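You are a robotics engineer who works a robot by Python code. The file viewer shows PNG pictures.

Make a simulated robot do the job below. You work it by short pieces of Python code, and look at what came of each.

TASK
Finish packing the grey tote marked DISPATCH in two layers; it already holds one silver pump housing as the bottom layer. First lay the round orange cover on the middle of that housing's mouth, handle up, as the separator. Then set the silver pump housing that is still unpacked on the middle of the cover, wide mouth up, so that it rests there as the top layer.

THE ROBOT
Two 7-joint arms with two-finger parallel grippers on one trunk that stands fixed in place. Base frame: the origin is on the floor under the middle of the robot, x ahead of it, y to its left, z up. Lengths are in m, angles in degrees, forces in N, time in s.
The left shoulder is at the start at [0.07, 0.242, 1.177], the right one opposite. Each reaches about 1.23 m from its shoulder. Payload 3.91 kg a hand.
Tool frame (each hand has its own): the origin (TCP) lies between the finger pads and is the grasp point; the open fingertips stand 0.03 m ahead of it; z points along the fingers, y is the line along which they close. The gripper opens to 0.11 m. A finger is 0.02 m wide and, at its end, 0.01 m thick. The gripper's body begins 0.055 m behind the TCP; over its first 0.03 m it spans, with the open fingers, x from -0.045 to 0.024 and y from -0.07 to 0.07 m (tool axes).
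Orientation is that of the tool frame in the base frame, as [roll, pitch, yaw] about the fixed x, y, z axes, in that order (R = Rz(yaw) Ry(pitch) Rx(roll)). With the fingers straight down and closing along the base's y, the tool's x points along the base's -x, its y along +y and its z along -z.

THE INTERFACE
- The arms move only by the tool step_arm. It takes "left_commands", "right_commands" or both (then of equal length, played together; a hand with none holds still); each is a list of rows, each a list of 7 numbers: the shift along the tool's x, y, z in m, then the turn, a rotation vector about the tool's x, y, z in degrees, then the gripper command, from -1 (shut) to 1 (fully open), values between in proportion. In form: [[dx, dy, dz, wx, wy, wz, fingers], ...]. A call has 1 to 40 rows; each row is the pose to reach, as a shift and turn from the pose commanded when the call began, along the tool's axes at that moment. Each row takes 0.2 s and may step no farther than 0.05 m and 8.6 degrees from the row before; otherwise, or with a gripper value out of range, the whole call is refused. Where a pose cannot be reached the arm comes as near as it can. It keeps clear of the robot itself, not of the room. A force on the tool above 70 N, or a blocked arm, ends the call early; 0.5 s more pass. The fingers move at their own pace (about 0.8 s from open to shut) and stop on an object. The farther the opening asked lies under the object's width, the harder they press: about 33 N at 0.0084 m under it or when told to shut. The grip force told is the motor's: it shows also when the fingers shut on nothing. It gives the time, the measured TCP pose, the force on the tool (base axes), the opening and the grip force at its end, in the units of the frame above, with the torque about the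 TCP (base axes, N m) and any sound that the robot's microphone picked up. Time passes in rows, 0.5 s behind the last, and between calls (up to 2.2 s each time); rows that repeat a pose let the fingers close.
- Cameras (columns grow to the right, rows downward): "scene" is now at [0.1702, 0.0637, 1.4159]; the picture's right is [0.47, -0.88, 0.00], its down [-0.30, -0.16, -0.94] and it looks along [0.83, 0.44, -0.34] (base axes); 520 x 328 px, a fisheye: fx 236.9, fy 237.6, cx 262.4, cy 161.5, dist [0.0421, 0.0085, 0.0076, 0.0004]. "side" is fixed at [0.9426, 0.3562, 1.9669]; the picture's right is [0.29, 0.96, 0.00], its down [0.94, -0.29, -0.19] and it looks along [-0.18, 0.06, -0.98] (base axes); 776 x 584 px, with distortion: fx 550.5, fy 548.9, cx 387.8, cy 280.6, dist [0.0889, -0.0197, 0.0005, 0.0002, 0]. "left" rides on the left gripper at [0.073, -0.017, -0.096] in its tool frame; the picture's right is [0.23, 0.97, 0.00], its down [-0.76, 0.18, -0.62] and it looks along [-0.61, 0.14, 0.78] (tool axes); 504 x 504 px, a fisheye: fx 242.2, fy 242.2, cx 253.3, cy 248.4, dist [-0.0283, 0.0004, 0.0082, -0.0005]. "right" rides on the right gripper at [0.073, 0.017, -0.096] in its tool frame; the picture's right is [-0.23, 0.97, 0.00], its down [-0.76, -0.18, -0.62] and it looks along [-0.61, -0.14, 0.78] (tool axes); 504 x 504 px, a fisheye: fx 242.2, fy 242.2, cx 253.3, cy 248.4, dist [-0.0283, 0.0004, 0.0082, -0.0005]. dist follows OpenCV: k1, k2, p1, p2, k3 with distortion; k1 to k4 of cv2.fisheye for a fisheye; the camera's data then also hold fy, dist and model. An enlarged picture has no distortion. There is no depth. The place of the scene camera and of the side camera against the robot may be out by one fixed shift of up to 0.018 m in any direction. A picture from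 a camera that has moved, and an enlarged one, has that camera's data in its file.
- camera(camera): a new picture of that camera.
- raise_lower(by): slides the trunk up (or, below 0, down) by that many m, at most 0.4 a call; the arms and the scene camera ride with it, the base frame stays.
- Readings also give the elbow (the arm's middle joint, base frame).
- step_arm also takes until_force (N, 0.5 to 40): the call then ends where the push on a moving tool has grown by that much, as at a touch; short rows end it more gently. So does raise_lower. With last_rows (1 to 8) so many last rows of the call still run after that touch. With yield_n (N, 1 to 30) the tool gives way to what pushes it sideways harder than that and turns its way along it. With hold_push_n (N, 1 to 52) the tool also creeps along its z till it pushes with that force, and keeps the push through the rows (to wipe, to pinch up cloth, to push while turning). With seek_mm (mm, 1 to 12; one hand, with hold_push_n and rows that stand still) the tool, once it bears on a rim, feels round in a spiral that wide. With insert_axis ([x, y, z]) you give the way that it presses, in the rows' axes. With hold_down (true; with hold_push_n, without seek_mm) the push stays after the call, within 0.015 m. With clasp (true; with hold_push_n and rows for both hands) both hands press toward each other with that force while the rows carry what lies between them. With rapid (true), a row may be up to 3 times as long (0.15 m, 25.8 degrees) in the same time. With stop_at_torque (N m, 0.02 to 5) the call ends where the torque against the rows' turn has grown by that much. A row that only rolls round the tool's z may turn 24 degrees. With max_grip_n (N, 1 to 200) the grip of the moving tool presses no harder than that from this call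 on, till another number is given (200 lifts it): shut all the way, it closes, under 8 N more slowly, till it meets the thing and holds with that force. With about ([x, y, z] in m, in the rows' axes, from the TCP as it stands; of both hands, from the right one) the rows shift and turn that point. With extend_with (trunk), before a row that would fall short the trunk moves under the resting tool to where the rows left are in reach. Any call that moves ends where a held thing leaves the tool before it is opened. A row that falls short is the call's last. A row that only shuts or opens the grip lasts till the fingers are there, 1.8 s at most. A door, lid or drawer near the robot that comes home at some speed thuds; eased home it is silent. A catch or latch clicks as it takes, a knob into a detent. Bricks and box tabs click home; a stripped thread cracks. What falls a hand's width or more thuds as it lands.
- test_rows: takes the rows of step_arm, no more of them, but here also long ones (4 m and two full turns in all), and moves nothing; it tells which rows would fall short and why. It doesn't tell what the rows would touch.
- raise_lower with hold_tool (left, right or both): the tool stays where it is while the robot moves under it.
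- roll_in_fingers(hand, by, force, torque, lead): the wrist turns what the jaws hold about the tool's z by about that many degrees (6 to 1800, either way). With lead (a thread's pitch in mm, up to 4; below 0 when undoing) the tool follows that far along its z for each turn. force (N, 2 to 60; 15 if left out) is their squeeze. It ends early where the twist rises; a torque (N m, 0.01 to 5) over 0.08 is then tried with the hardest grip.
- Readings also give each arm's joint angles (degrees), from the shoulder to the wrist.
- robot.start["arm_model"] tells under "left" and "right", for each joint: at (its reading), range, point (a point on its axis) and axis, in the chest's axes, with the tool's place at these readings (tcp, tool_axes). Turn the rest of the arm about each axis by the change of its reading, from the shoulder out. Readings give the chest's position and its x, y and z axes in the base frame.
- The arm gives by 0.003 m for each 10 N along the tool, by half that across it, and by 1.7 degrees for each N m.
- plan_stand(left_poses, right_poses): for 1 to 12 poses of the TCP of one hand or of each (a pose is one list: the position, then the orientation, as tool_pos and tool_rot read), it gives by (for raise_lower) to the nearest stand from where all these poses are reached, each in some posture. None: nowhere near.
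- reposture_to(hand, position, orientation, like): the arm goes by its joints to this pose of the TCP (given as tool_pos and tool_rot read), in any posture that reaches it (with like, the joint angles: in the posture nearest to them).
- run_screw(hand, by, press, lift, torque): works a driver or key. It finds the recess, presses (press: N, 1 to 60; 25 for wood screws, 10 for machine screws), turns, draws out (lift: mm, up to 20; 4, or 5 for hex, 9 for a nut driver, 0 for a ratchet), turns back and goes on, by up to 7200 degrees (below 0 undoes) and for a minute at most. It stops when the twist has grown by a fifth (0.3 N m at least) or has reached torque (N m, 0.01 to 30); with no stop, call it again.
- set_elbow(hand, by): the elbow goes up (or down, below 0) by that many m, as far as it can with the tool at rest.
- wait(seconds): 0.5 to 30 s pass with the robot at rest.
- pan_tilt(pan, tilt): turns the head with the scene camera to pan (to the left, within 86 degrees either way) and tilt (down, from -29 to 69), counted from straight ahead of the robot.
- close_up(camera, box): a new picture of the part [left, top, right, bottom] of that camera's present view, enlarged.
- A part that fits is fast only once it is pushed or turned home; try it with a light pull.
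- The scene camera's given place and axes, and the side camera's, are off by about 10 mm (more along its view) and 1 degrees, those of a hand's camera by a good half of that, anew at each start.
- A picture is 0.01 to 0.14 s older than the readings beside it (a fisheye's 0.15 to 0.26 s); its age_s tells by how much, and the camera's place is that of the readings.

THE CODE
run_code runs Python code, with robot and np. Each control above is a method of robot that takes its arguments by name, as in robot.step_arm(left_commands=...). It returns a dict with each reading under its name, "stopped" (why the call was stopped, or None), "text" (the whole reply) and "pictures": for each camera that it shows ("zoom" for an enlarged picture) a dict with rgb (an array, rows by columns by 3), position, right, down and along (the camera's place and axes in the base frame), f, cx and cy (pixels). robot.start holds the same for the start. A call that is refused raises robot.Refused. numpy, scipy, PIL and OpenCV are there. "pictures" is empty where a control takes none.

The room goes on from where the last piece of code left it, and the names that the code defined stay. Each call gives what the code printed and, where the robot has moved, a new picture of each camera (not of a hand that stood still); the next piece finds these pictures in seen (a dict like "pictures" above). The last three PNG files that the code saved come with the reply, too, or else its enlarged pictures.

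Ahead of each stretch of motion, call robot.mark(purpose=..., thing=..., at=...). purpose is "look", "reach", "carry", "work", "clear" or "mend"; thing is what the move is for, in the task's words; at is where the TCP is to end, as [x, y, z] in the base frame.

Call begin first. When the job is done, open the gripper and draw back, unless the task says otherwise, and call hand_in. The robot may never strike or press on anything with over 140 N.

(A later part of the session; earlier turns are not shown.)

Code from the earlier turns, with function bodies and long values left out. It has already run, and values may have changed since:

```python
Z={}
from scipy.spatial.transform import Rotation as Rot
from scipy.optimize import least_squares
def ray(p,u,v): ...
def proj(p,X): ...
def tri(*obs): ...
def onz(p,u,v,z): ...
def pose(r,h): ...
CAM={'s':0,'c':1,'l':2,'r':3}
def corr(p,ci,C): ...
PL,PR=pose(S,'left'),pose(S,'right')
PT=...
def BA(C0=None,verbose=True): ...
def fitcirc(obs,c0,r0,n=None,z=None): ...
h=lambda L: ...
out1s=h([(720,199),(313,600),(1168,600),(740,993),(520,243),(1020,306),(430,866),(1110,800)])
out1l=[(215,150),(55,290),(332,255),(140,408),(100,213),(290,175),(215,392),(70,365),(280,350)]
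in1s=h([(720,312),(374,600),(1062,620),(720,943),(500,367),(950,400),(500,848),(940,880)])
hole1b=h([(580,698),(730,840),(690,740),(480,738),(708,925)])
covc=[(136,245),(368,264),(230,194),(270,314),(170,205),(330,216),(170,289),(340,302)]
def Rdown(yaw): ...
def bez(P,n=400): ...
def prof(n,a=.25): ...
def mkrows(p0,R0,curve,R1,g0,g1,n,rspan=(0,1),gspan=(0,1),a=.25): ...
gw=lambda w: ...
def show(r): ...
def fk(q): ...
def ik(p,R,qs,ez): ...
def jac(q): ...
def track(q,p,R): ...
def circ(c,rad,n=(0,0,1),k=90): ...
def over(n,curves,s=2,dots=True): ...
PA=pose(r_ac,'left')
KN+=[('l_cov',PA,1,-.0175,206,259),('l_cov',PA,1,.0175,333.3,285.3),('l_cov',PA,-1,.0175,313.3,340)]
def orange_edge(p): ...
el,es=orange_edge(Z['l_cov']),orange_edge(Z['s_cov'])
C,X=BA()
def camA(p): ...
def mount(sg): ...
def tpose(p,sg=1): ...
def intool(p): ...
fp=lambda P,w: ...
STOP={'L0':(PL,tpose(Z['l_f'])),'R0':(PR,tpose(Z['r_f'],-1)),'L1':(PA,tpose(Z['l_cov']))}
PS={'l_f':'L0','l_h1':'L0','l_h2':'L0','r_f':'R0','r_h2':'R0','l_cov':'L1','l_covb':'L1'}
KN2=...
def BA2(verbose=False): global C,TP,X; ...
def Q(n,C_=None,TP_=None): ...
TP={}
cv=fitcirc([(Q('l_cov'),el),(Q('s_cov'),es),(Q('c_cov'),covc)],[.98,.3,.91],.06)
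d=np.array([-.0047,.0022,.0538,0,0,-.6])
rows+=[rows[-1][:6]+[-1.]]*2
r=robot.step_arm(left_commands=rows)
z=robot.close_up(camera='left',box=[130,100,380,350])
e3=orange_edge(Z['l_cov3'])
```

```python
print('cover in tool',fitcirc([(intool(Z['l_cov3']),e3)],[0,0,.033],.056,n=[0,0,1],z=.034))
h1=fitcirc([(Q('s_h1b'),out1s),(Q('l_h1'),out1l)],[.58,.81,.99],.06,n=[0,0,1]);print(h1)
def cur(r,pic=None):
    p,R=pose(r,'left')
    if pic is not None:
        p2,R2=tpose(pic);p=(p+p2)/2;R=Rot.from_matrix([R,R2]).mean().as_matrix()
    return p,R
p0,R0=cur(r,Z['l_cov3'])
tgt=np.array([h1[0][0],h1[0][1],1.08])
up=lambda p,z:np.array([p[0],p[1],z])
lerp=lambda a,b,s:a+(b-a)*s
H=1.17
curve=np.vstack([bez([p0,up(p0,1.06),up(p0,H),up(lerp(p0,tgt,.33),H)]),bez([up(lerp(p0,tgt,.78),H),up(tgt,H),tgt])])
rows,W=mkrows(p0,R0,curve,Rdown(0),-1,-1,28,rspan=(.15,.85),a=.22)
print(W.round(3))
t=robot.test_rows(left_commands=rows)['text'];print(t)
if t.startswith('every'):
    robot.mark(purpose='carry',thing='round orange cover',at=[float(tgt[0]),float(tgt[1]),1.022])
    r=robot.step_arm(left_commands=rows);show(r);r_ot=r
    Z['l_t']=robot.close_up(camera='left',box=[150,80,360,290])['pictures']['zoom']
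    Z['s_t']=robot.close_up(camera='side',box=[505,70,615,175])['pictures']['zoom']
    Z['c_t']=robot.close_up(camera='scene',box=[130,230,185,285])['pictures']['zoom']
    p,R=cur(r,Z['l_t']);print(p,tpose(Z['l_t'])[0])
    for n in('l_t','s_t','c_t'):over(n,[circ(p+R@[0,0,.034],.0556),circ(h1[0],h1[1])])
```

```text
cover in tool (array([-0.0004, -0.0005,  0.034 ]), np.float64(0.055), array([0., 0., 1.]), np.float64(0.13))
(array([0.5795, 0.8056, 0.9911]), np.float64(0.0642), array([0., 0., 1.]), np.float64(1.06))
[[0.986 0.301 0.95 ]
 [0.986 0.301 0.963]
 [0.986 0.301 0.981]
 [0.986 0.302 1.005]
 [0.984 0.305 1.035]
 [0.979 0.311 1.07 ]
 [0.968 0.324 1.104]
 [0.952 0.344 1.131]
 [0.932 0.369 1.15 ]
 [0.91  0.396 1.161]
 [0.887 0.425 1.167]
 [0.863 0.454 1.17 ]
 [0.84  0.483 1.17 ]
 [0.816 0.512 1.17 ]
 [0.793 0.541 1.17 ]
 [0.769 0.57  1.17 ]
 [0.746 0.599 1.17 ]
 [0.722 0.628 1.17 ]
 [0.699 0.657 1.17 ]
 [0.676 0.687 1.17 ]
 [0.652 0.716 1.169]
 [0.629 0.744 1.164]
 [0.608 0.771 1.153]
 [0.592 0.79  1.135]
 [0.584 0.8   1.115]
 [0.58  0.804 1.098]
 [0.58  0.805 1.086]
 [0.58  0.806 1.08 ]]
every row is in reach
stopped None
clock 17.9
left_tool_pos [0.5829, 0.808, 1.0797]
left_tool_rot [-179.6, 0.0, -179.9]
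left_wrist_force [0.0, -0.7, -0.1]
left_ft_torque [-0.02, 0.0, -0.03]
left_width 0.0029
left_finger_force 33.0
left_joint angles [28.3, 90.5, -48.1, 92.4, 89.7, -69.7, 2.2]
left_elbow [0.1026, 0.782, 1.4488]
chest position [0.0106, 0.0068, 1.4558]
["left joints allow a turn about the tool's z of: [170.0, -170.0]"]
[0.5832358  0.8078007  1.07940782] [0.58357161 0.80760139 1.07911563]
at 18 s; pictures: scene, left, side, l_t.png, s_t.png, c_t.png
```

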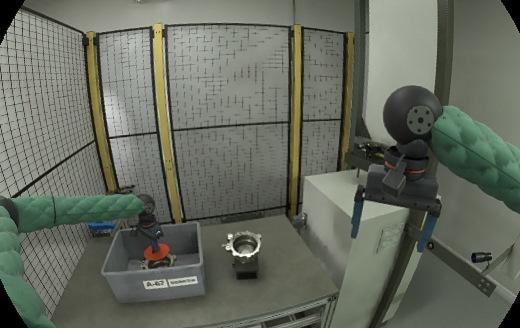

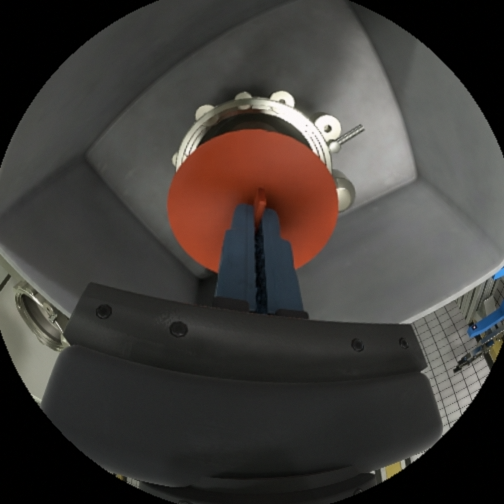

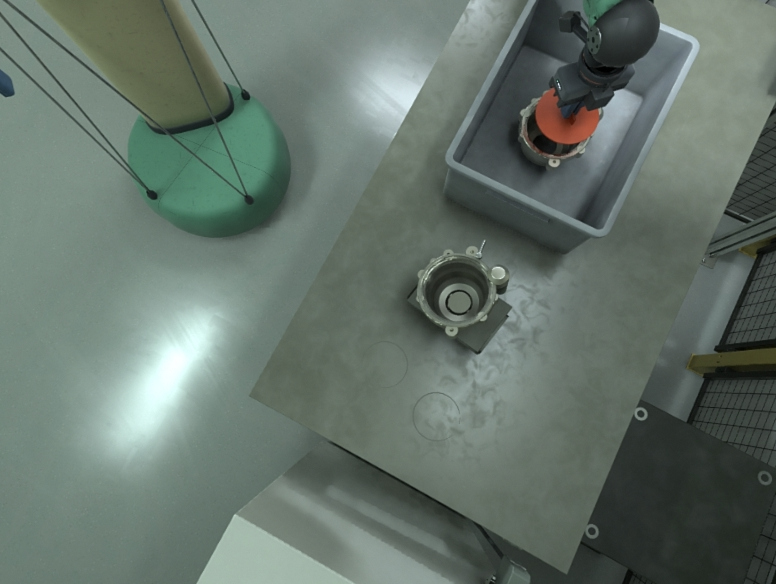

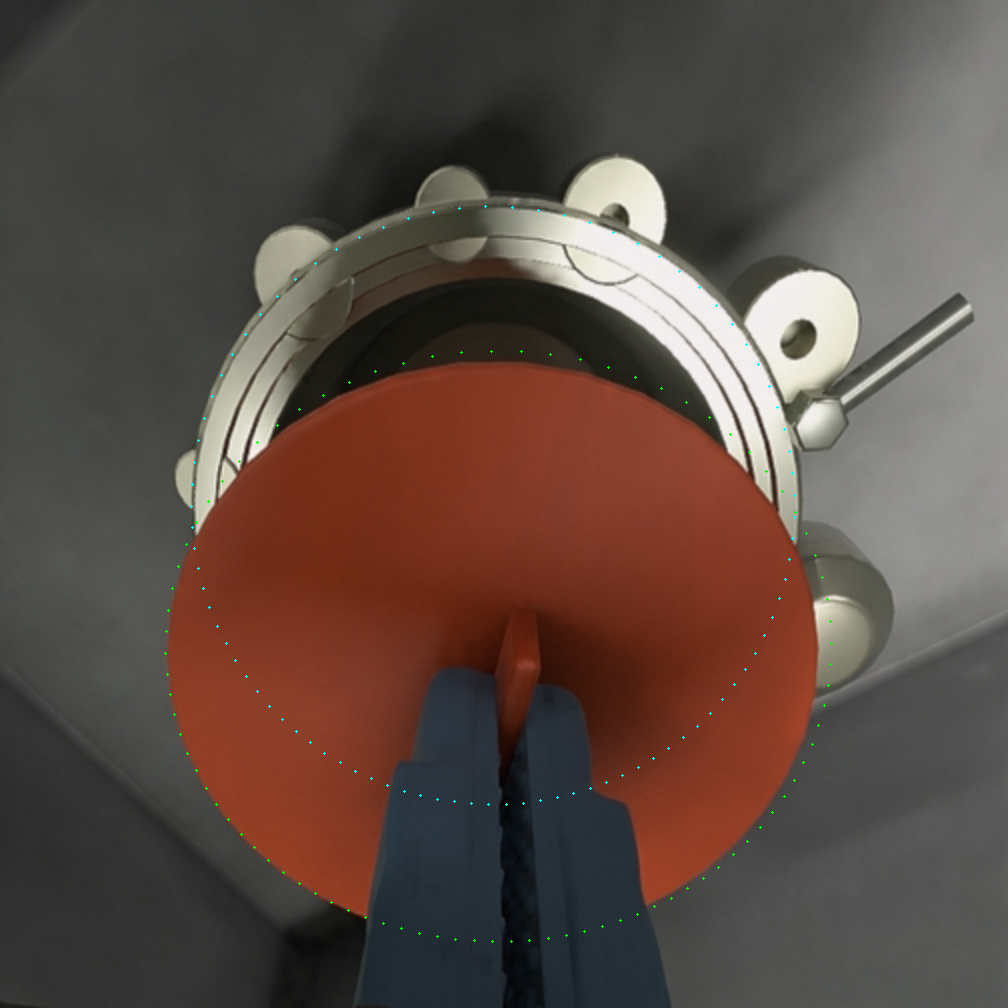

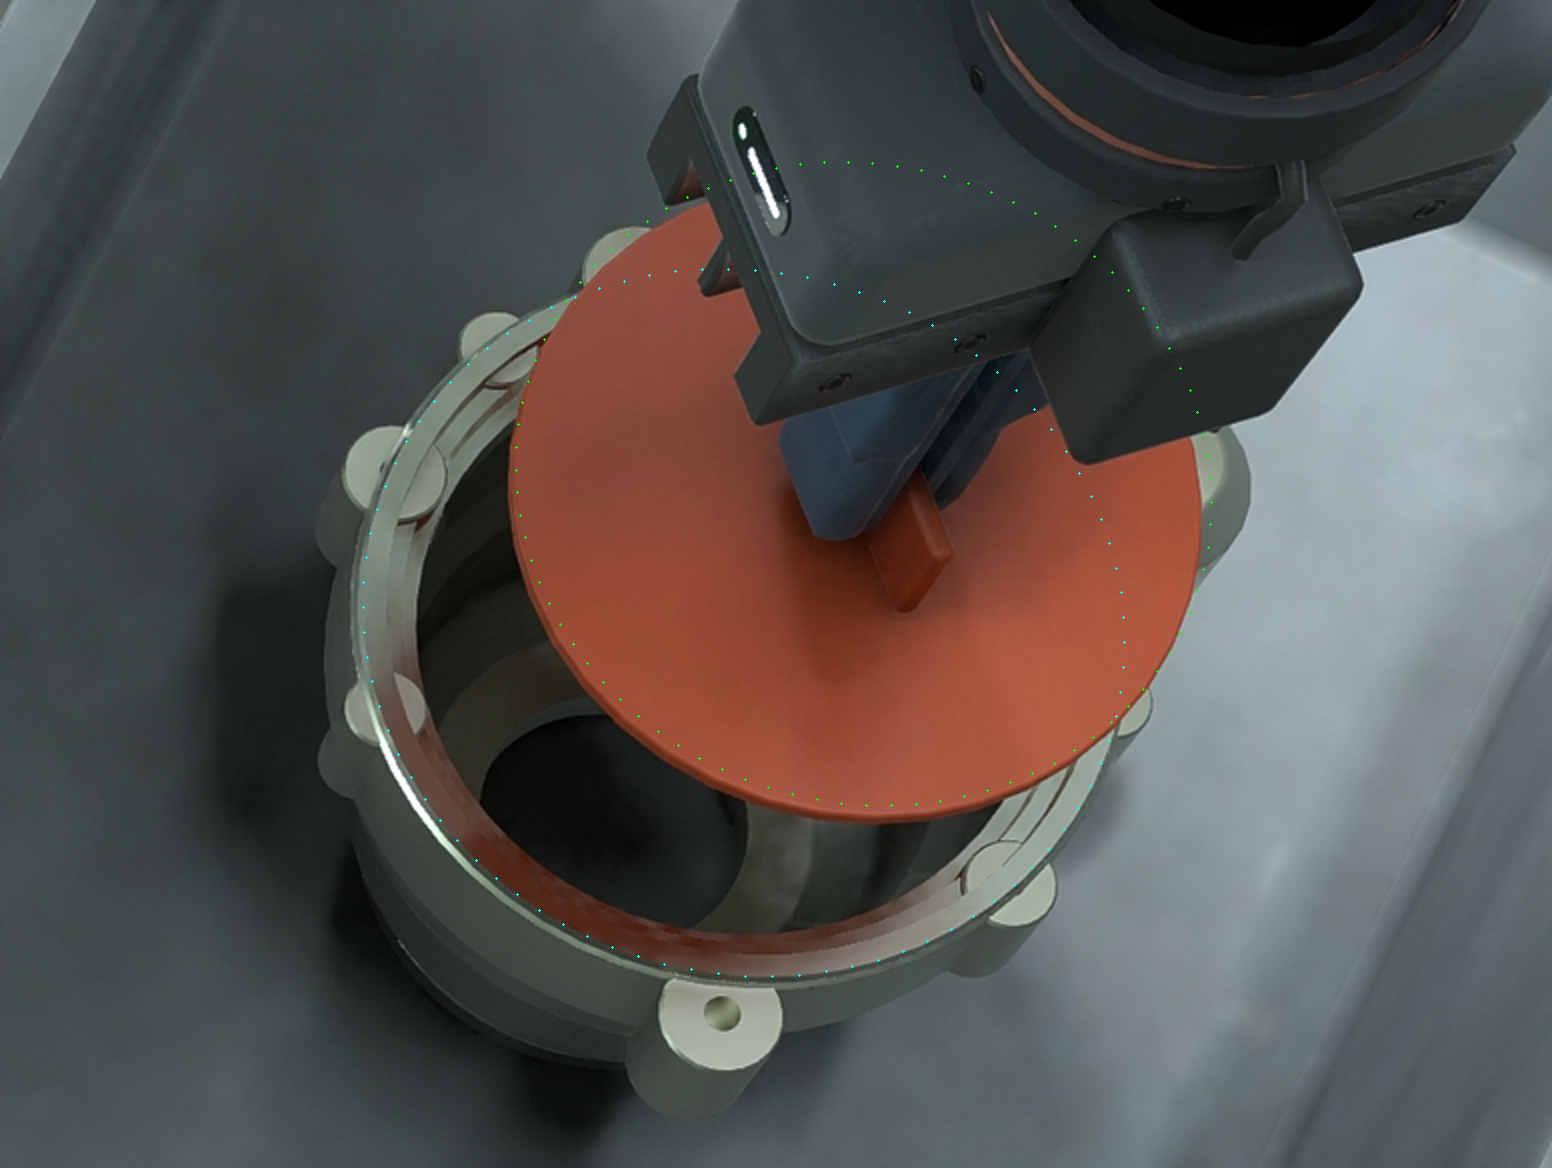

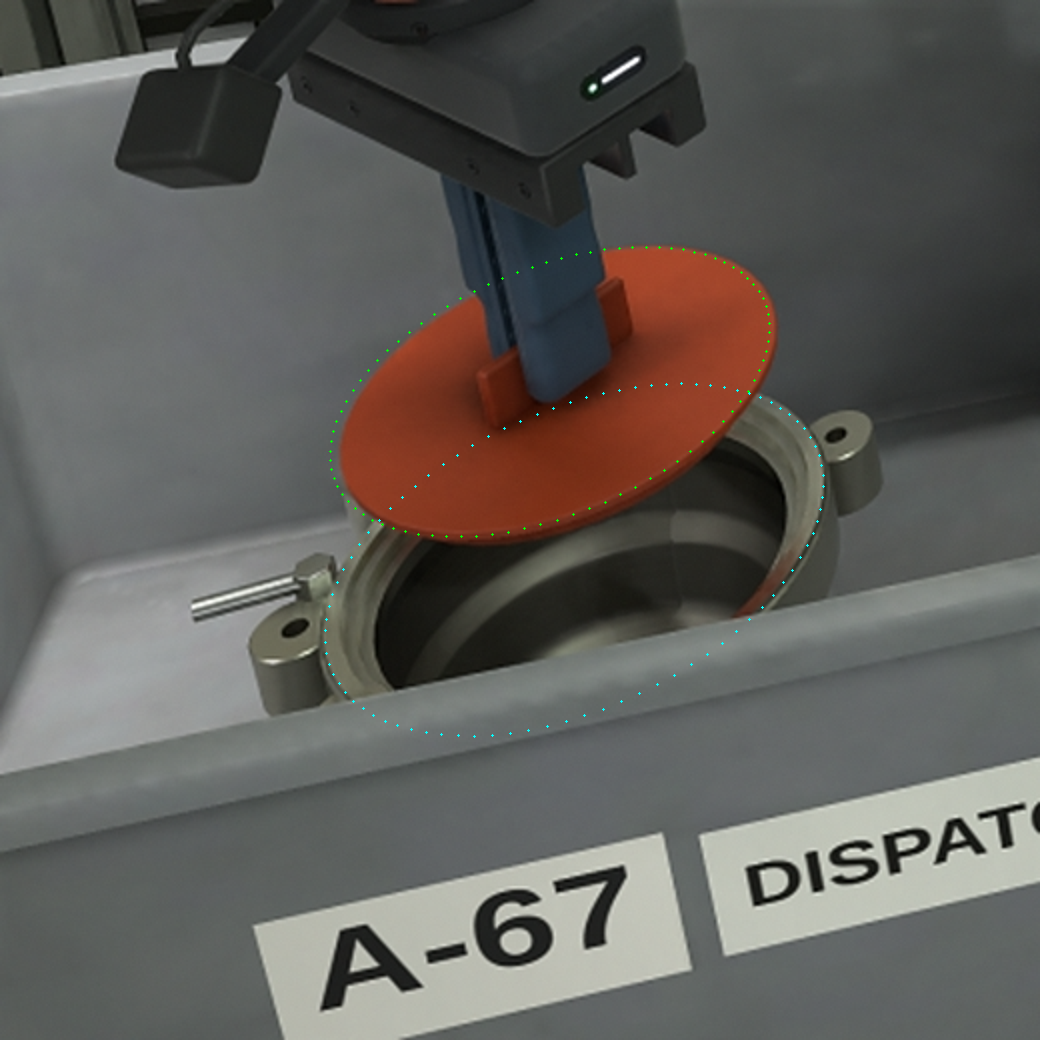

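```python
STOP['L2']=(pose(r_ot,'left'),tpose(Z['l_t']));PS['l_t']='L2'
PT['1B']+=[('l_t',399,169.5),('c_t',147.5,314)];PT['1C']+=[('l_t',307,109.5)];PT['1hex']+=[('l_t',410,211.5),('c_t',157,282.5)];PT['1pipe']+=[('l_t',482.5,152),('c_t',97,304.5)];PT['1A']+=[('c_t',418,217.5)]
PT['hn2']=[('l_t',263.5,332),('c_t',242.5,188)];PT['hf2']=[('s_t',470.5,276.5),('c_t',307.5,141.5)]
BA2()
cl=h([(490,363),(169,650),(817,650),(273,440),(723,450),(197,535),(796,545),(363,914),(647,904),(230,822),(770,795)])
cs=h([(511,480),(1200,510),(880,815),(584,287),(700,207),(600,690),(1120,710),(746,790),(1003,794)])
cc=h([(341,452),(775,325),(650,248),(470,536),(400,345),(700,440),(600,504),(380,515),(740,270)])
print('cover',fitcirc([(Q('l_t'),cl),(Q('s_t'),cs),(Q('c_t'),cc)],[.58,.81,1.04],.056))
cvt=fitcirc([(Q('l_t'),cl),(Q('s_t'),cs),(Q('c_t'),cc)],[.58,.81,1.04],.056,n=[0,0,1]);print(cvt)
rl=h([(510,207),(197,500),(796,490),(370,235),(700,280),(240,350),(765,365)])
rc=h([(323,640),(822,480),(760,397),(350,555),(790,570)])
h1=fitcirc([(Q('s_h1b'),out1s),(Q('l_t'),rl),(Q('c_t'),rc)],[.58,.81,.99],.06,n=[0,0,1]);print('rim',h1)
il=h([(500,277),(275,437),(722,446),(400,303),(620,308),(320,362),(690,378)])
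print('inner',fitcirc([(Q('s_h1b'),in1s),(Q('l_t'),il),(Q('c_t'),h([(375,635),(785,510),(420,545),(730,440),(750,597)]))],[.58,.81,.99],.06,n=[0,0,1]))
print('hole',fitcirc([(Q('s_h1b'),hole1b),(Q('l_h1'),[(174,225),(125,272),(160,256),(165,197),(93,257)])],[.58,.81,.91],.02,n=[0,0,1]))
for pts,zz in((h([(510,236),(217,495),(775,500),(380,262),(690,303)]),h1[0][2]),(h([(510,256),(241,470),(748,470),(380,290),(670,319)]),h1[0][2]-.004)):print(fitcirc([(Q('l_t'),pts)],[.58,.81,.99],.06,n=[0,0,1],z=zz))
print('cover in tool',TP['L2'][1].T@(cvt[0]-TP['L2'][0]), 'shift',h1[0]-cvt[0],TP['L2'][1].round(4))
```

```text
s_lf [0.  1.7]; s_lf [-0.4 -0.3]; s_rf [ 0.6 -0.2]; s_rf [-1.5  0.2]; c_lf [ 1.1 -2.8]; c_lf [-0.3 -0.7]; c_lf [-1.7  0.9]; c_rf [-0.9  1. ]; c_rf [0.6 0.8]; c_rf [-1.  -1.4]; l_f [-0.1  2.8]; l_f [0.2 0.7]; l_f [-0.3  1.3]; l_f [ 0.3 -0.9]; r_f [ 0.2 -0.5]; r_f [-0.3  0.7]; r_f [ 0.5 -0.1]; r_f [ 0.3 -0.3]; l_covb [-0.6  0.7]; l_covb [-0.4 -0.3]; l_covb [ 1.2 -5. ]; c_cov2 [-0.5 -0.2]; c_cov2 [ 0.4 -0.7]; 2C r_h2 [-0.6  2. ]; 1cap c_tote [-1.4  1.5]; 
[[ 5.9 -0.6  1.7]
 [ 0.7  7.3  2.7]
 [-0.8 -3.4 -1. ]
 [ 3.2 -1.7 -3.8]] [[-0.27  0.03  0.38]
 [ 0.8  -1.22  0.2 ]
 [-0.15  0.18  0.24]
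 [ 0.02 -0.   -0.19]] [0.00953837 0.00085571]
L0 [0.5469 0.6249 1.2345] [0.5471 0.6245 1.2349] [0.5473 0.6246 1.2338]
R0 [0.5422 0.0231 1.1807] [0.5415 0.024  1.181 ] [0.5421 0.0225 1.1803]
L1 [0.984  0.2972 0.9971] [0.985  0.298  0.9972] [0.9837 0.2951 0.9977]
L2 [0.5835 0.8073 1.0796] [0.5829 0.808  1.0797] [0.5836 0.8076 1.0791]
2A [0.8904 0.4879 1.0596]
2B [0.773  0.5659 1.047 ]
2C [0.7619 0.5273 1.0402]
2cap [0.8239 0.59   1.071 ]
2hex [0.7833 0.5722 1.0574]
2pipe [0.7612 0.5904 1.0546]
1A [0.6445 0.7788 0.9893]
1B [0.5236 0.8517 0.9891]
1C [0.5137 0.812  0.9892]
1cap [0.5762 0.879  0.9998]
1hex [0.5353 0.8593 0.997 ]
1pipe [0.5112 0.8766 0.9947]
hn [0.968  0.2967 0.9293]
hf [1.009  0.3044 0.9294]
fx1 [0.8064 0.4427 0.9482]
fx2 [0.7492 0.5272 0.9491]
fxb [0.7507 0.5182 0.9011]
hn2 [0.5646 0.8073 1.0619]
hf2 [0.6051 0.8071 1.0625]
cover (array([0.5845, 0.8069, 1.0443]), np.float64(0.0551), array([-0.004 ,  0.0071,  1.    ]), np.float64(0.45))
(array([0.5845, 0.8068, 1.0445]), np.float64(0.055), array([0., 0., 1.]), np.float64(0.48))
rim (array([0.5792, 0.8064, 0.9904]), np.float64(0.0645), array([0., 0., 1.]), np.float64(0.47))
inner (array([0.5795, 0.8064, 0.982 ]), np.float64(0.0526), array([0., 0., 1.]), np.float64(0.69))
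hole (array([0.5801, 0.8068, 0.9046]), np.float64(0.024), array([0., 0., 1.]), np.float64(0.39))
(array([0.579 , 0.8064, 0.9904]), np.float64(0.0601), array([0., 0., 1.]), np.float64(0.4))
(array([0.5791, 0.8062, 0.9864]), np.float64(0.0564), array([0., 0., 1.]), np.float64(0.45))
cover in tool [-0.00105912 -0.00028837  0.03511308] shift [-0.0053 -0.0004 -0.0541] [[-1.0e+00 -2.3e-03 -4.0e-04]
 [-2.3e-03  1.0e+00 -7.3e-03]
 [ 4.0e-04 -7.3e-03 -1.0e+00]]
at 18 s; pictures: none, as the robot has not moved
```

```python
p0,R0=TP['L2']
dl=np.array([-.0052,-.0008,-.038])
rows,W=mkrows(p0,R0,bez([p0,p0+dl*[1,1,.4],p0+dl]),Rdown(0),-1,-1,6,rspan=(0,.7),a=.35)
robot.mark(purpose='carry',thing='round orange cover',at=[.5783,.8065,1.021])
r=robot.step_arm(left_commands=rows);show(r);r_t2=r
Z['l_t2']=robot.close_up(camera='left',box=[150,90,360,300])['pictures']['zoom']
Z['s_t2']=robot.close_up(camera='side',box=[505,70,615,175])['pictures']['zoom']
Z['c_t2']=robot.close_up(camera='scene',box=[130,230,185,285])['pictures']['zoom']
print(tpose(Z['l_t2'])[0])
for n in('l_t2','s_t2','c_t2'):over(n,[circ([.5793,.8064,1.0065],.055),circ(h1[0],h1[1])])
```

```text
stopped None
clock 19.4
left_tool_pos [0.5768, 0.8074, 1.0394]
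left_tool_rot [179.8, 0.1, 179.5]
left_wrist_force [-0.8, 0.0, -0.2]
left_ft_torque [0.06, 0.01, -0.02]
left_width 0.0029
left_finger_force 32.3
left_joint angles [26.3, 89.2, -49.4, 91.6, 88.1, -66.4, 2.2]
left_elbow [0.1094, 0.7825, 1.4357]
chest position [0.0106, 0.0068, 1.4558]
["left joints allow a turn about the tool's z of: [170.0, -170.0]"]
[0.57831213 0.80508924 1.03958973]
at 19 s; pictures: scene, left, side, l_t2.png, s_t2.png, c_t2.png
```

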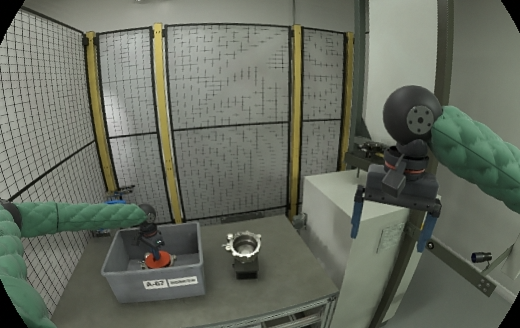

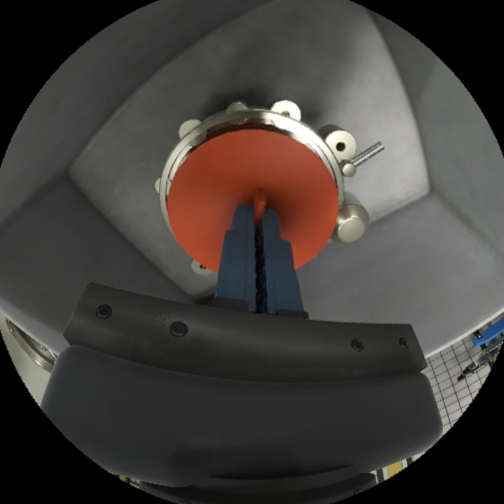

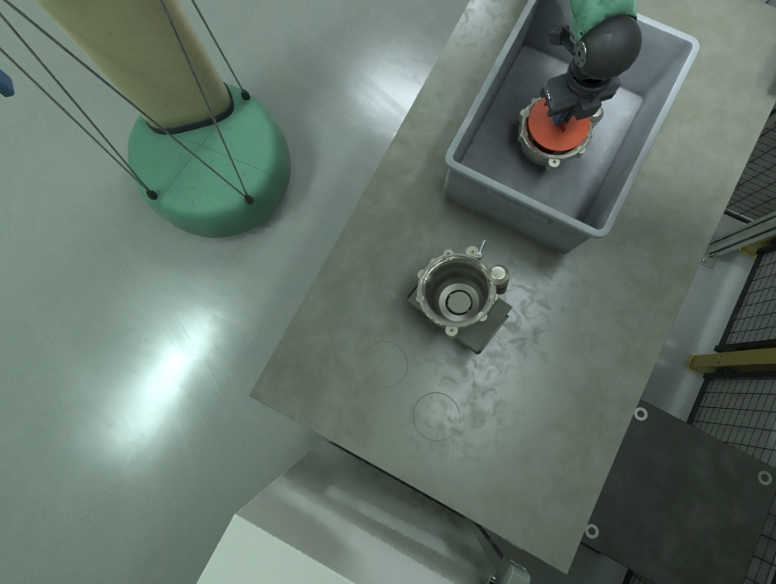

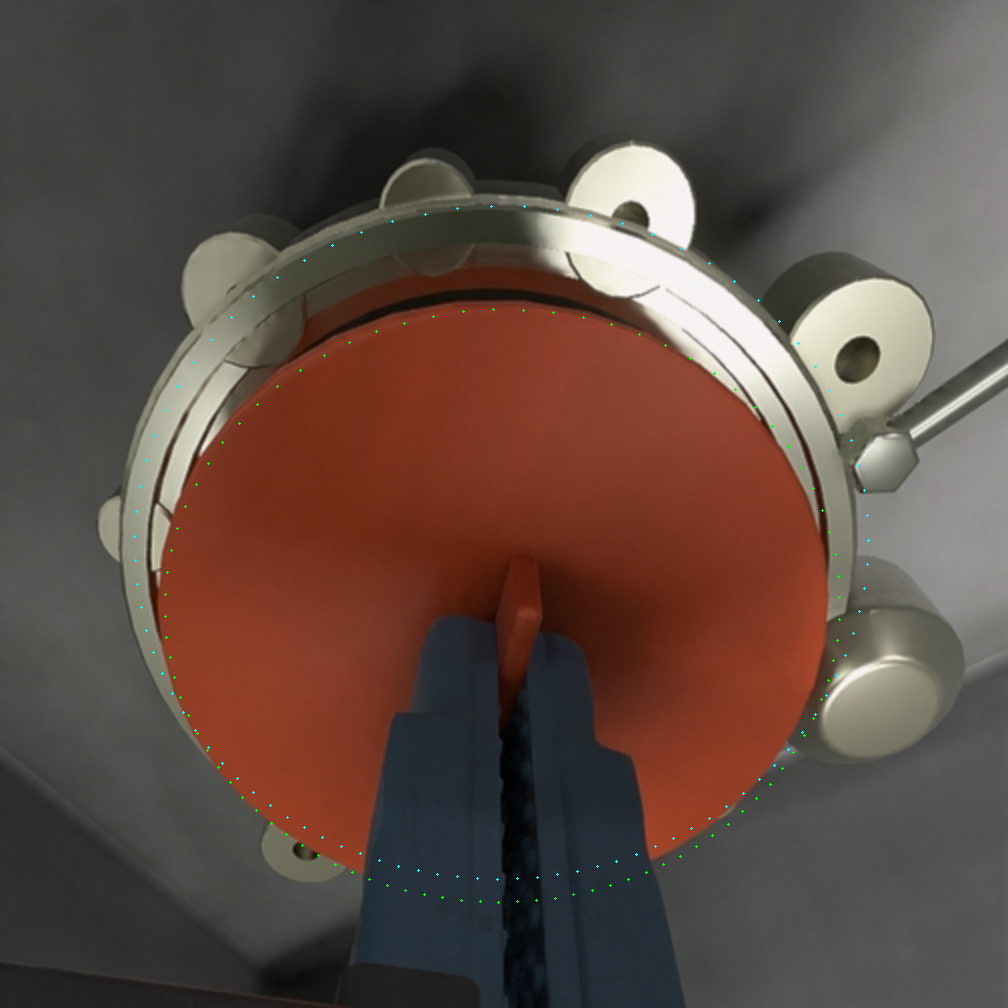

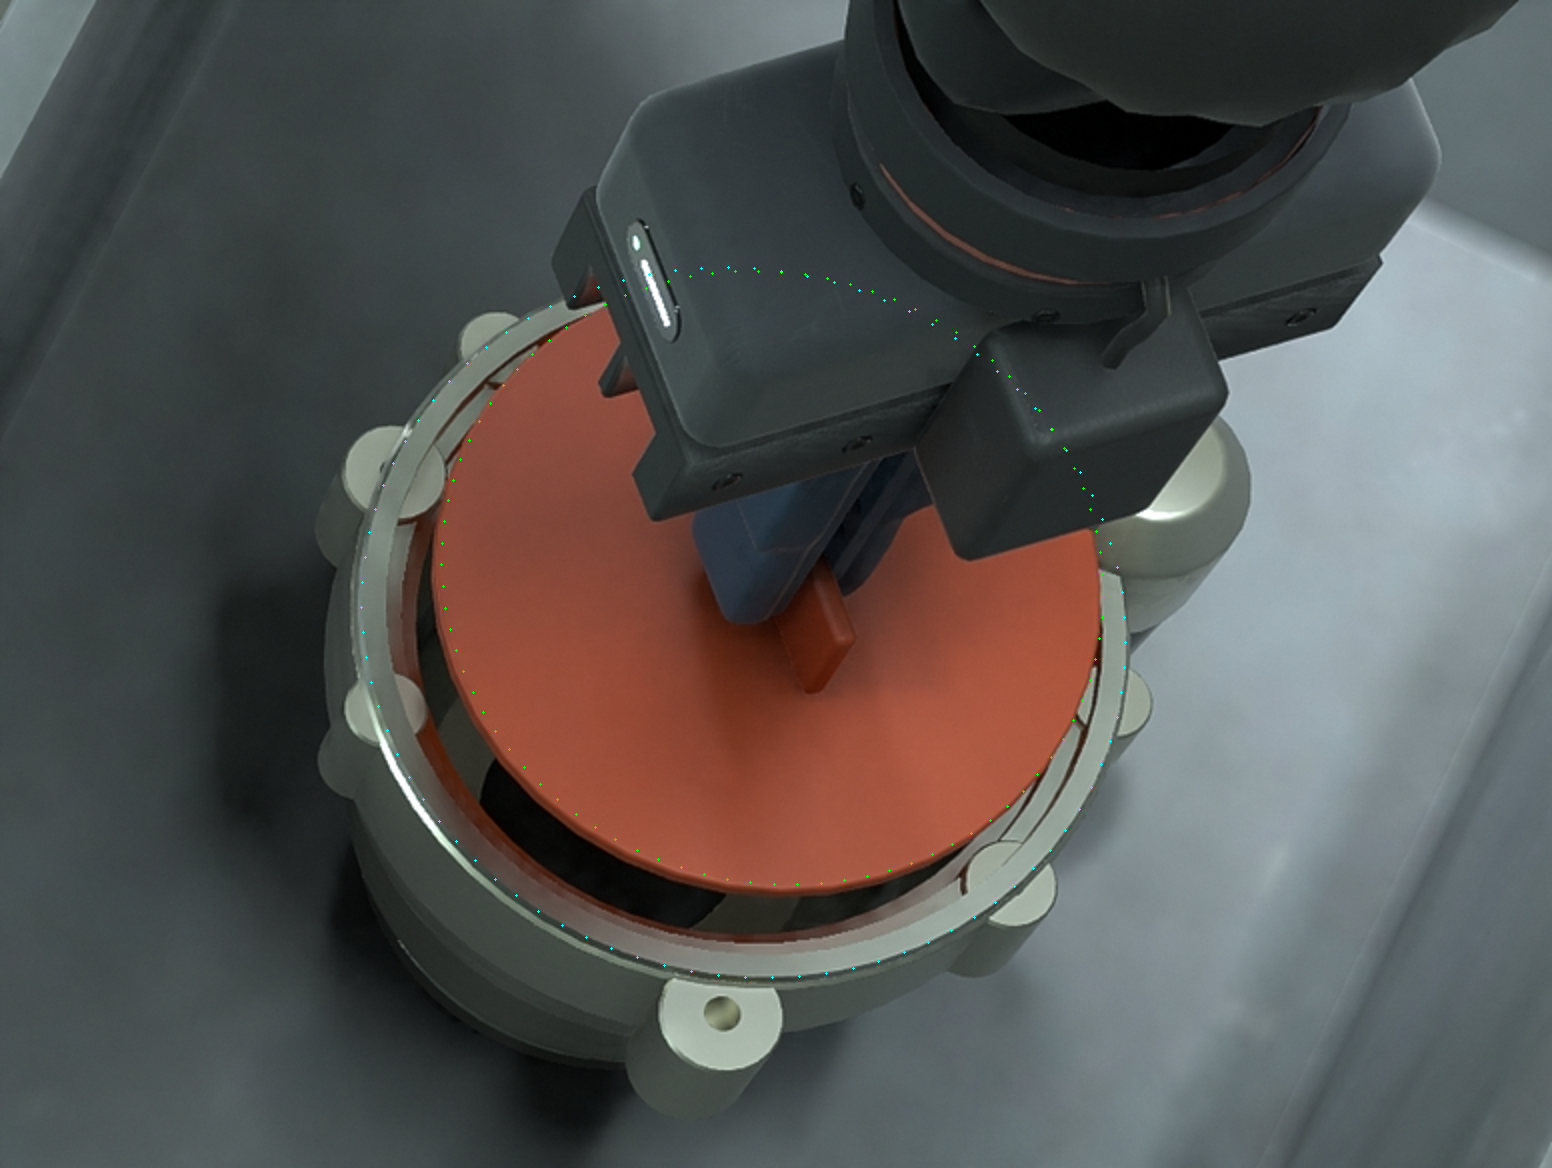

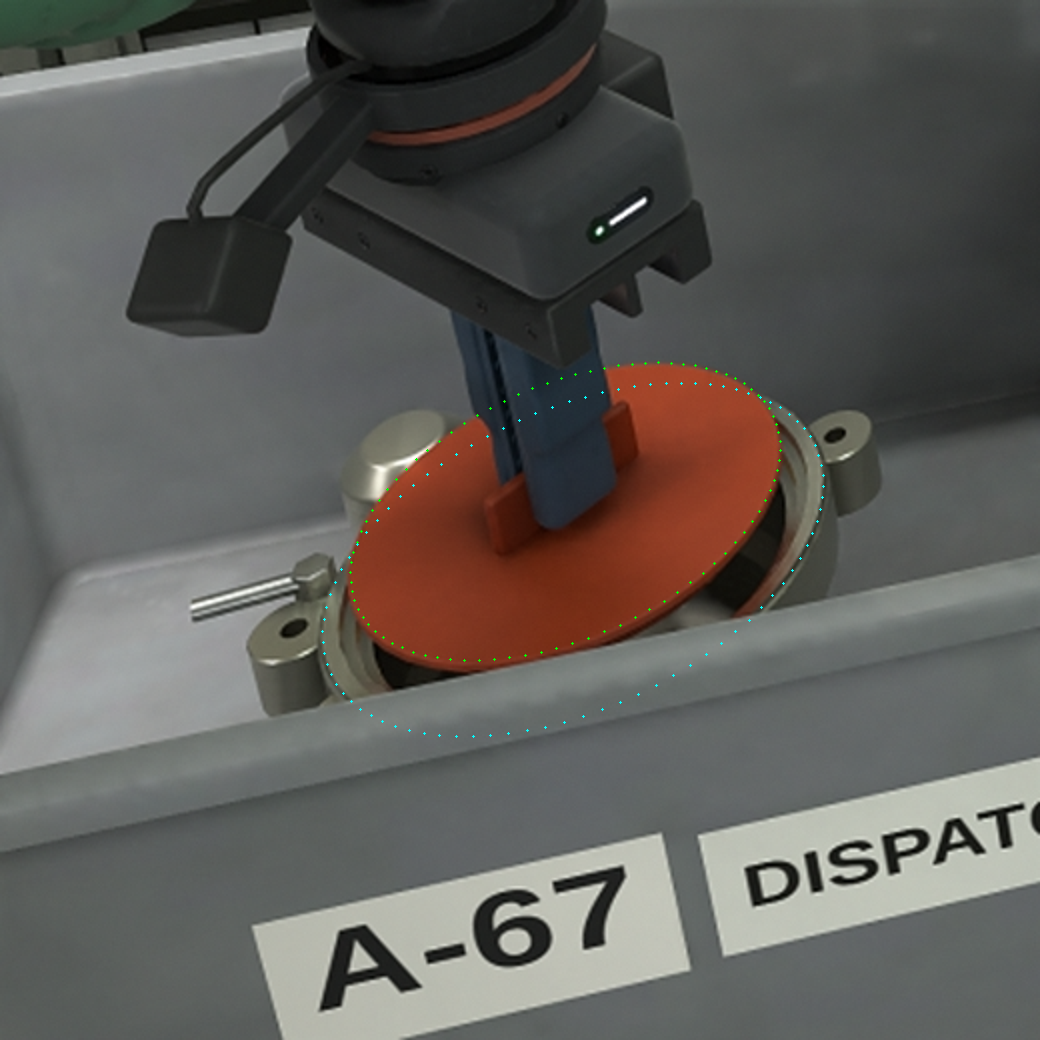

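```python
robot.mark(purpose='carry',thing='round orange cover',at=[.5783,.8065,1.02])
rows=[[0,0,float(z),0,0,0,-1] for z in np.arange(1,10)*.003]
r=robot.step_arm(left_commands=rows,until_force=4);show(r);r_t3=r
Z['l_t3']=robot.close_up(camera='left',box=[140,90,380,310])['pictures']['zoom']
Z['s_t3']=robot.close_up(camera='side',box=[505,70,615,175])['pictures']['zoom']
Z['c_t3']=robot.close_up(camera='scene',box=[130,230,185,285])['pictures']['zoom']
p,R=cur(r,Z['l_t3']);print(p,tpose(Z['l_t3'])[0])
for n in('l_t3','s_t3','c_t3'):over(n,[circ([.5793,.8064,p[2]-.034],.055)])
```

```text
stopped stopped in row 7 (left hand): the force on the tool changed by as much as was asked; the commanded pose now lies on the row's line, as far along as the tool got
clock 21.3
left_tool_pos [0.5761, 0.8071, 1.0267]
left_tool_rot [179.9, 0.1, 179.5]
left_wrist_force [1.8, -0.5, 1.5]
left_ft_torque [-0.05, 0.0, -0.01]
left_width 0.0029
left_finger_force 33.1
left_joint angles [25.7, 88.6, -49.7, 91.0, 87.8, -65.5, 2.0]
left_elbow [0.1074, 0.7837, 1.428]
chest position [0.0107, 0.0066, 1.4558]
["left joints allow a turn about the tool's z of: [170.0, -170.0]", "stopped in row 7 (left hand): the force on the tool changed by as much as was asked; the commanded pose now lies on the row's line, as far along as the tool got"]
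[0.57672714 0.80673076 1.0269468 ] [0.57735428 0.80636152 1.02719361]
at 21 s; pictures: scene, left, side, l_t3.png, s_t3.png, c_t3.png
```

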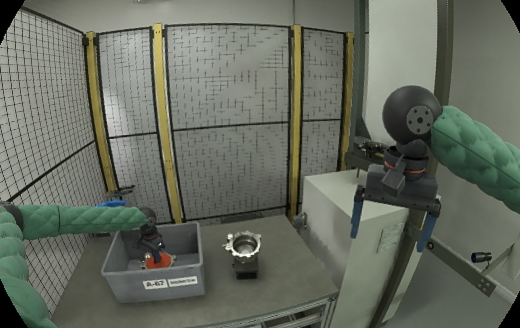

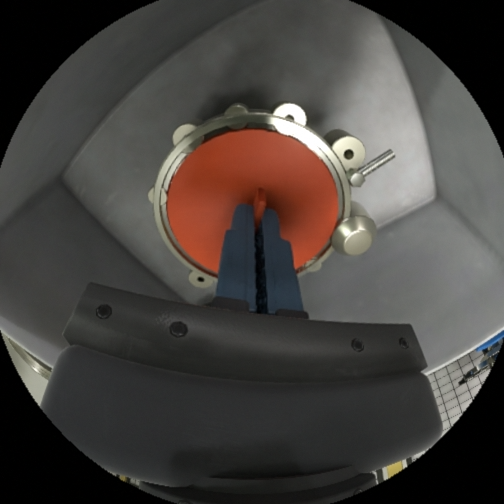

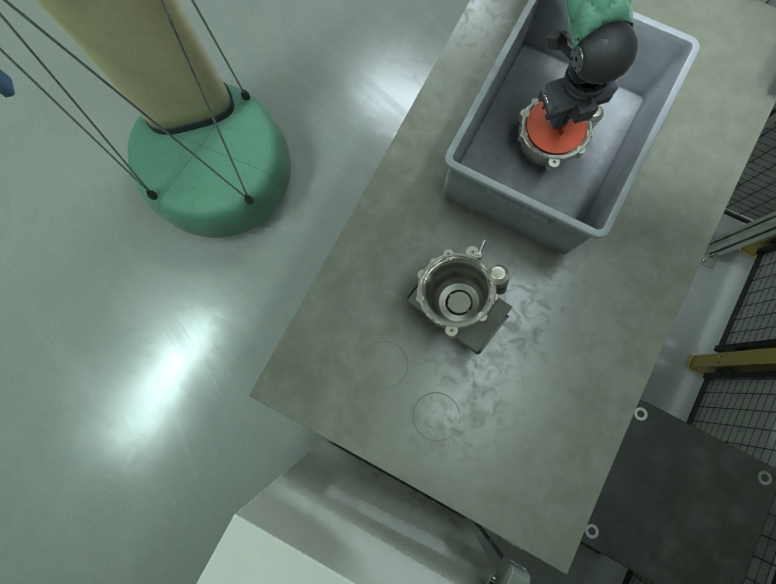

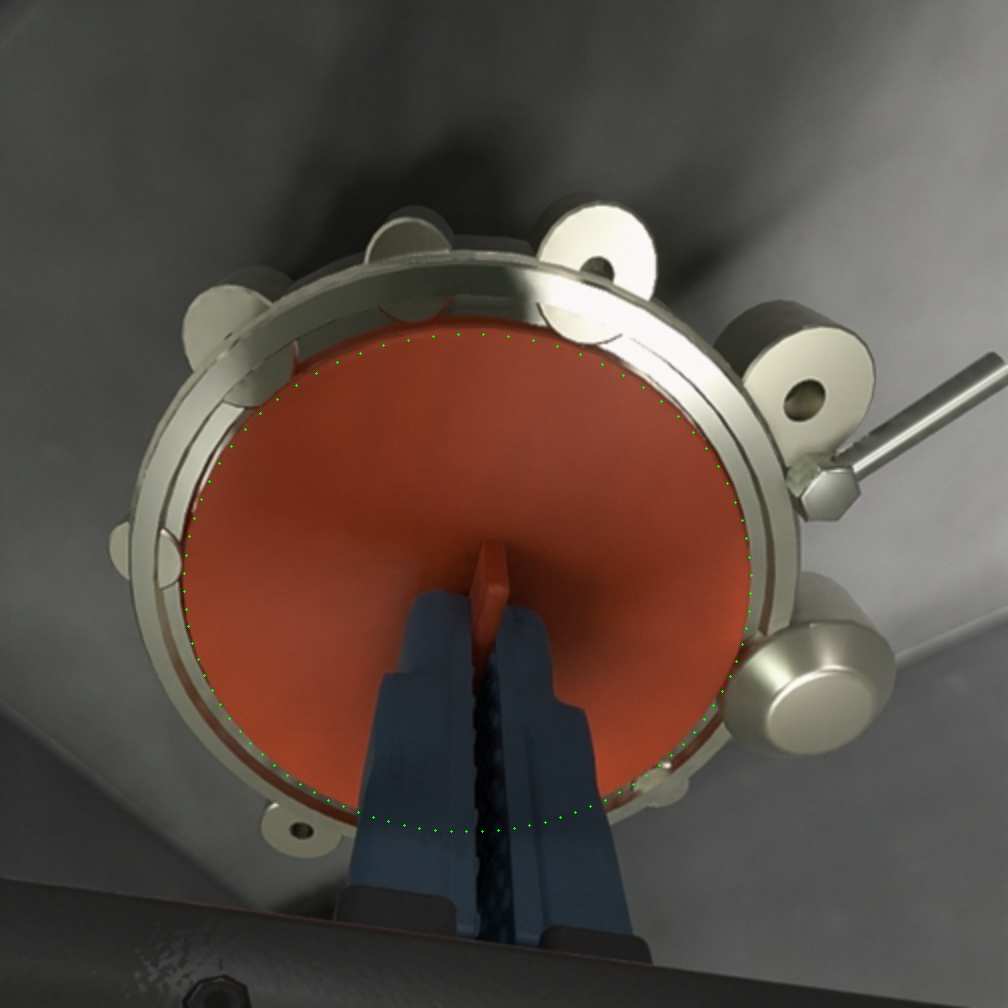

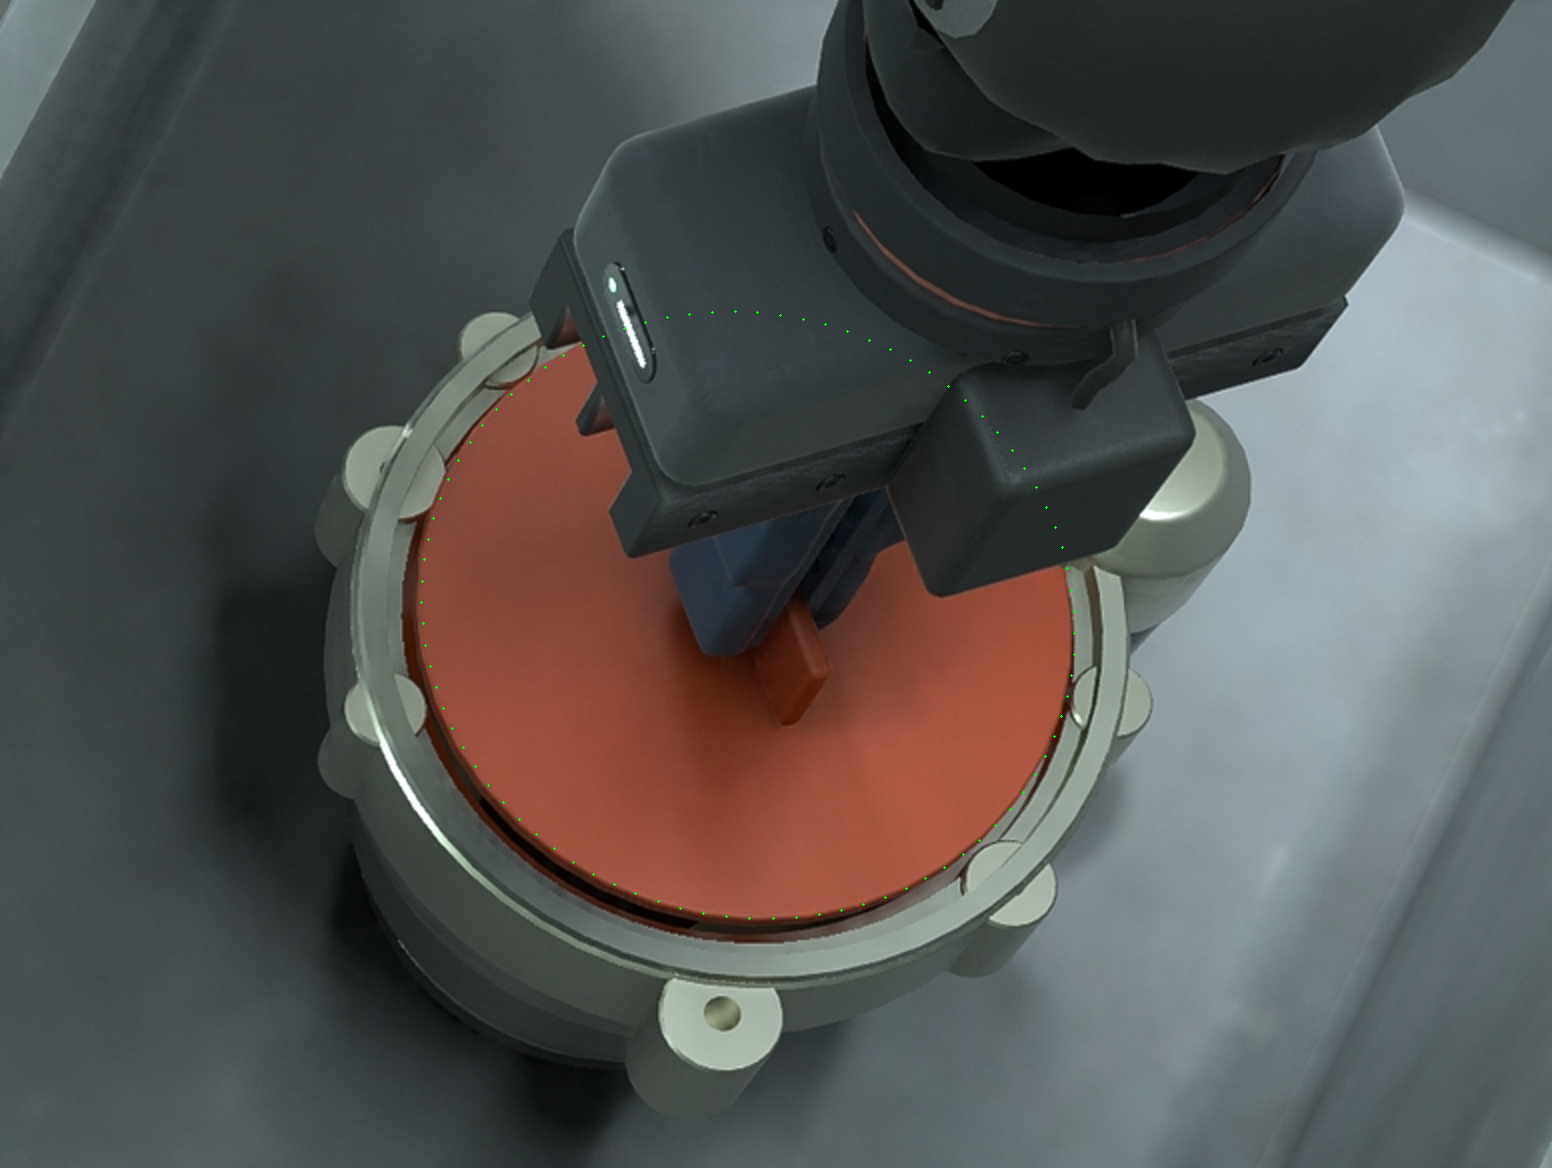

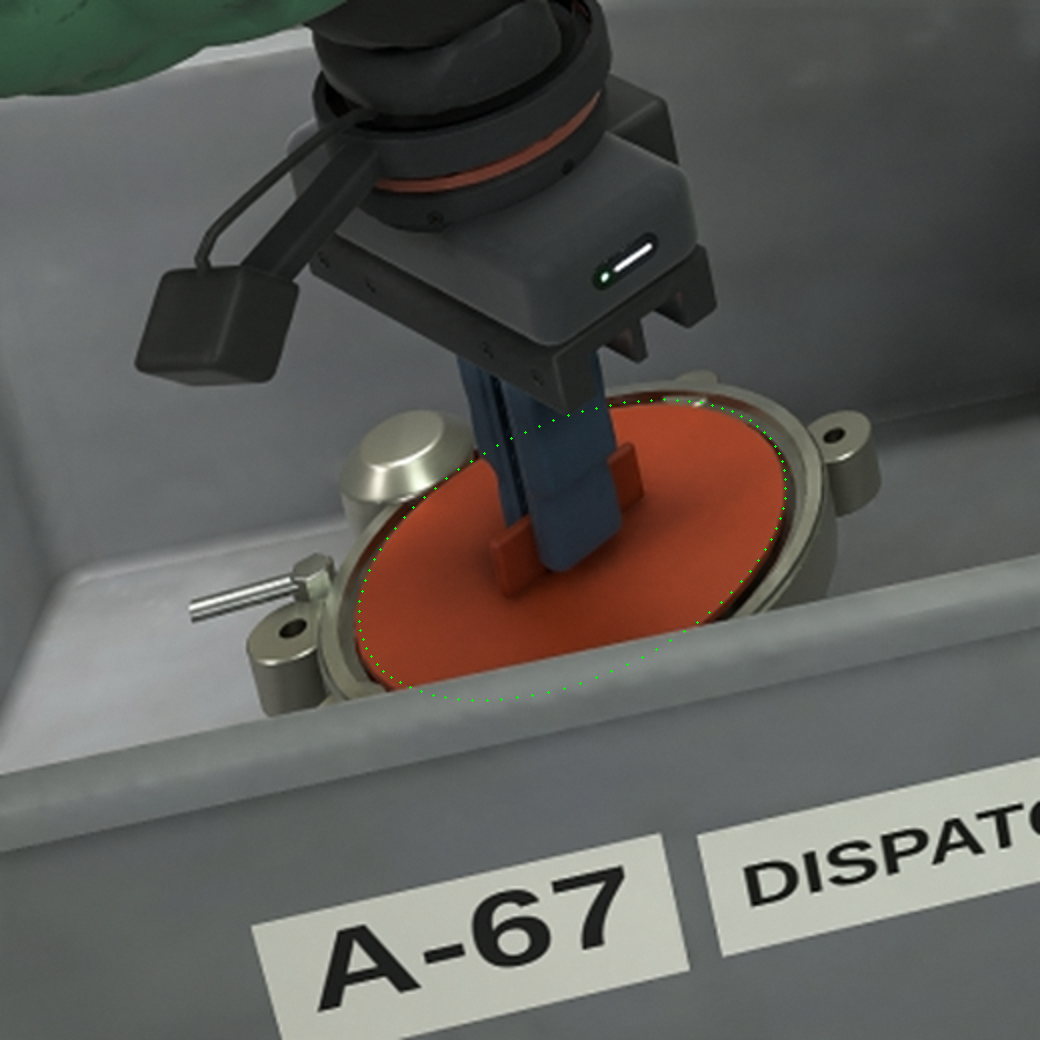

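```python
pb=np.array([(760,758),(600,742),(480,705),(400,660),(900,742),(1000,708),(335,612)])/4+[80,130]
pt_=np.array([(238,440),(1163,505),(630,234),(790,711),(400,275),(1000,332),(400,625),(1050,662)])/4+[80,130]
print('top',fitcirc([(Q('c_covb'),pt_)],[.988,.3,.91],.055,n=[0,0,1],z=.910))
for zz in(.896,.898,.9,.902):print(zz,[round(float(np.linalg.norm(onz(Q('c_covb'),u,v,zz)[:2]-[.9885,.3005])),4) for u,v in pb])
c1=np.array([.5793,.8064])
for nm,n,uv in(('C','l_t',(603,284)),('small','l_t',(461,263)),('big','l_t',(336,330)),('-88','s_h1b',(384,690)),('25','s_h1b',(998,858)),('62','s_h1b',(1105,680)),('big','s_h1b',(404,452)),('C','s_h1b',(632,266))):
    d=onz(Q(n),uv[0]/2,uv[1]/2,.9892)[:2]-c1;print(nm,np.linalg.norm(d).round(4),np.degrees(np.arctan2(d[1],d[0])).round(0))
Z['s_t3b']=robot.close_up(camera='side',box=[515,115,595,170])['pictures']['zoom']
Z['l_t3b']=robot.close_up(camera='left',box=[145,110,245,210])['pictures']['zoom']
Z['l_t3c']=robot.close_up(camera='left',box=[220,90,320,190])['pictures']['zoom']
for n in('s_t3b','l_t3b','l_t3c'):over(n,[])
```

```text
top (array([0.9883, 0.3007, 0.91  ]), np.float64(0.055), array([0., 0., 1.]), np.float64(0.67))
0.896 [0.0428, 0.0432, 0.0439, 0.0444, 0.0432, 0.0446, 0.0464]
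0.898 [0.0459, 0.0463, 0.0466, 0.0465, 0.0458, 0.0464, 0.0477]
0.9 [0.049, 0.0494, 0.0493, 0.0487, 0.0484, 0.0484, 0.0493]
0.902 [0.0521, 0.0525, 0.0521, 0.051, 0.0511, 0.0504, 0.051]
C 0.0562 173.0
small 0.0563 -160.0
big 0.0546 -133.0
-88 0.0561 -92.0
25 0.0564 24.0
62 0.0568 59.0
big 0.0545 -133.0
C 0.0558 176.0
at 21 s; pictures: s_t3b.png, l_t3b.png, l_t3c.png
```

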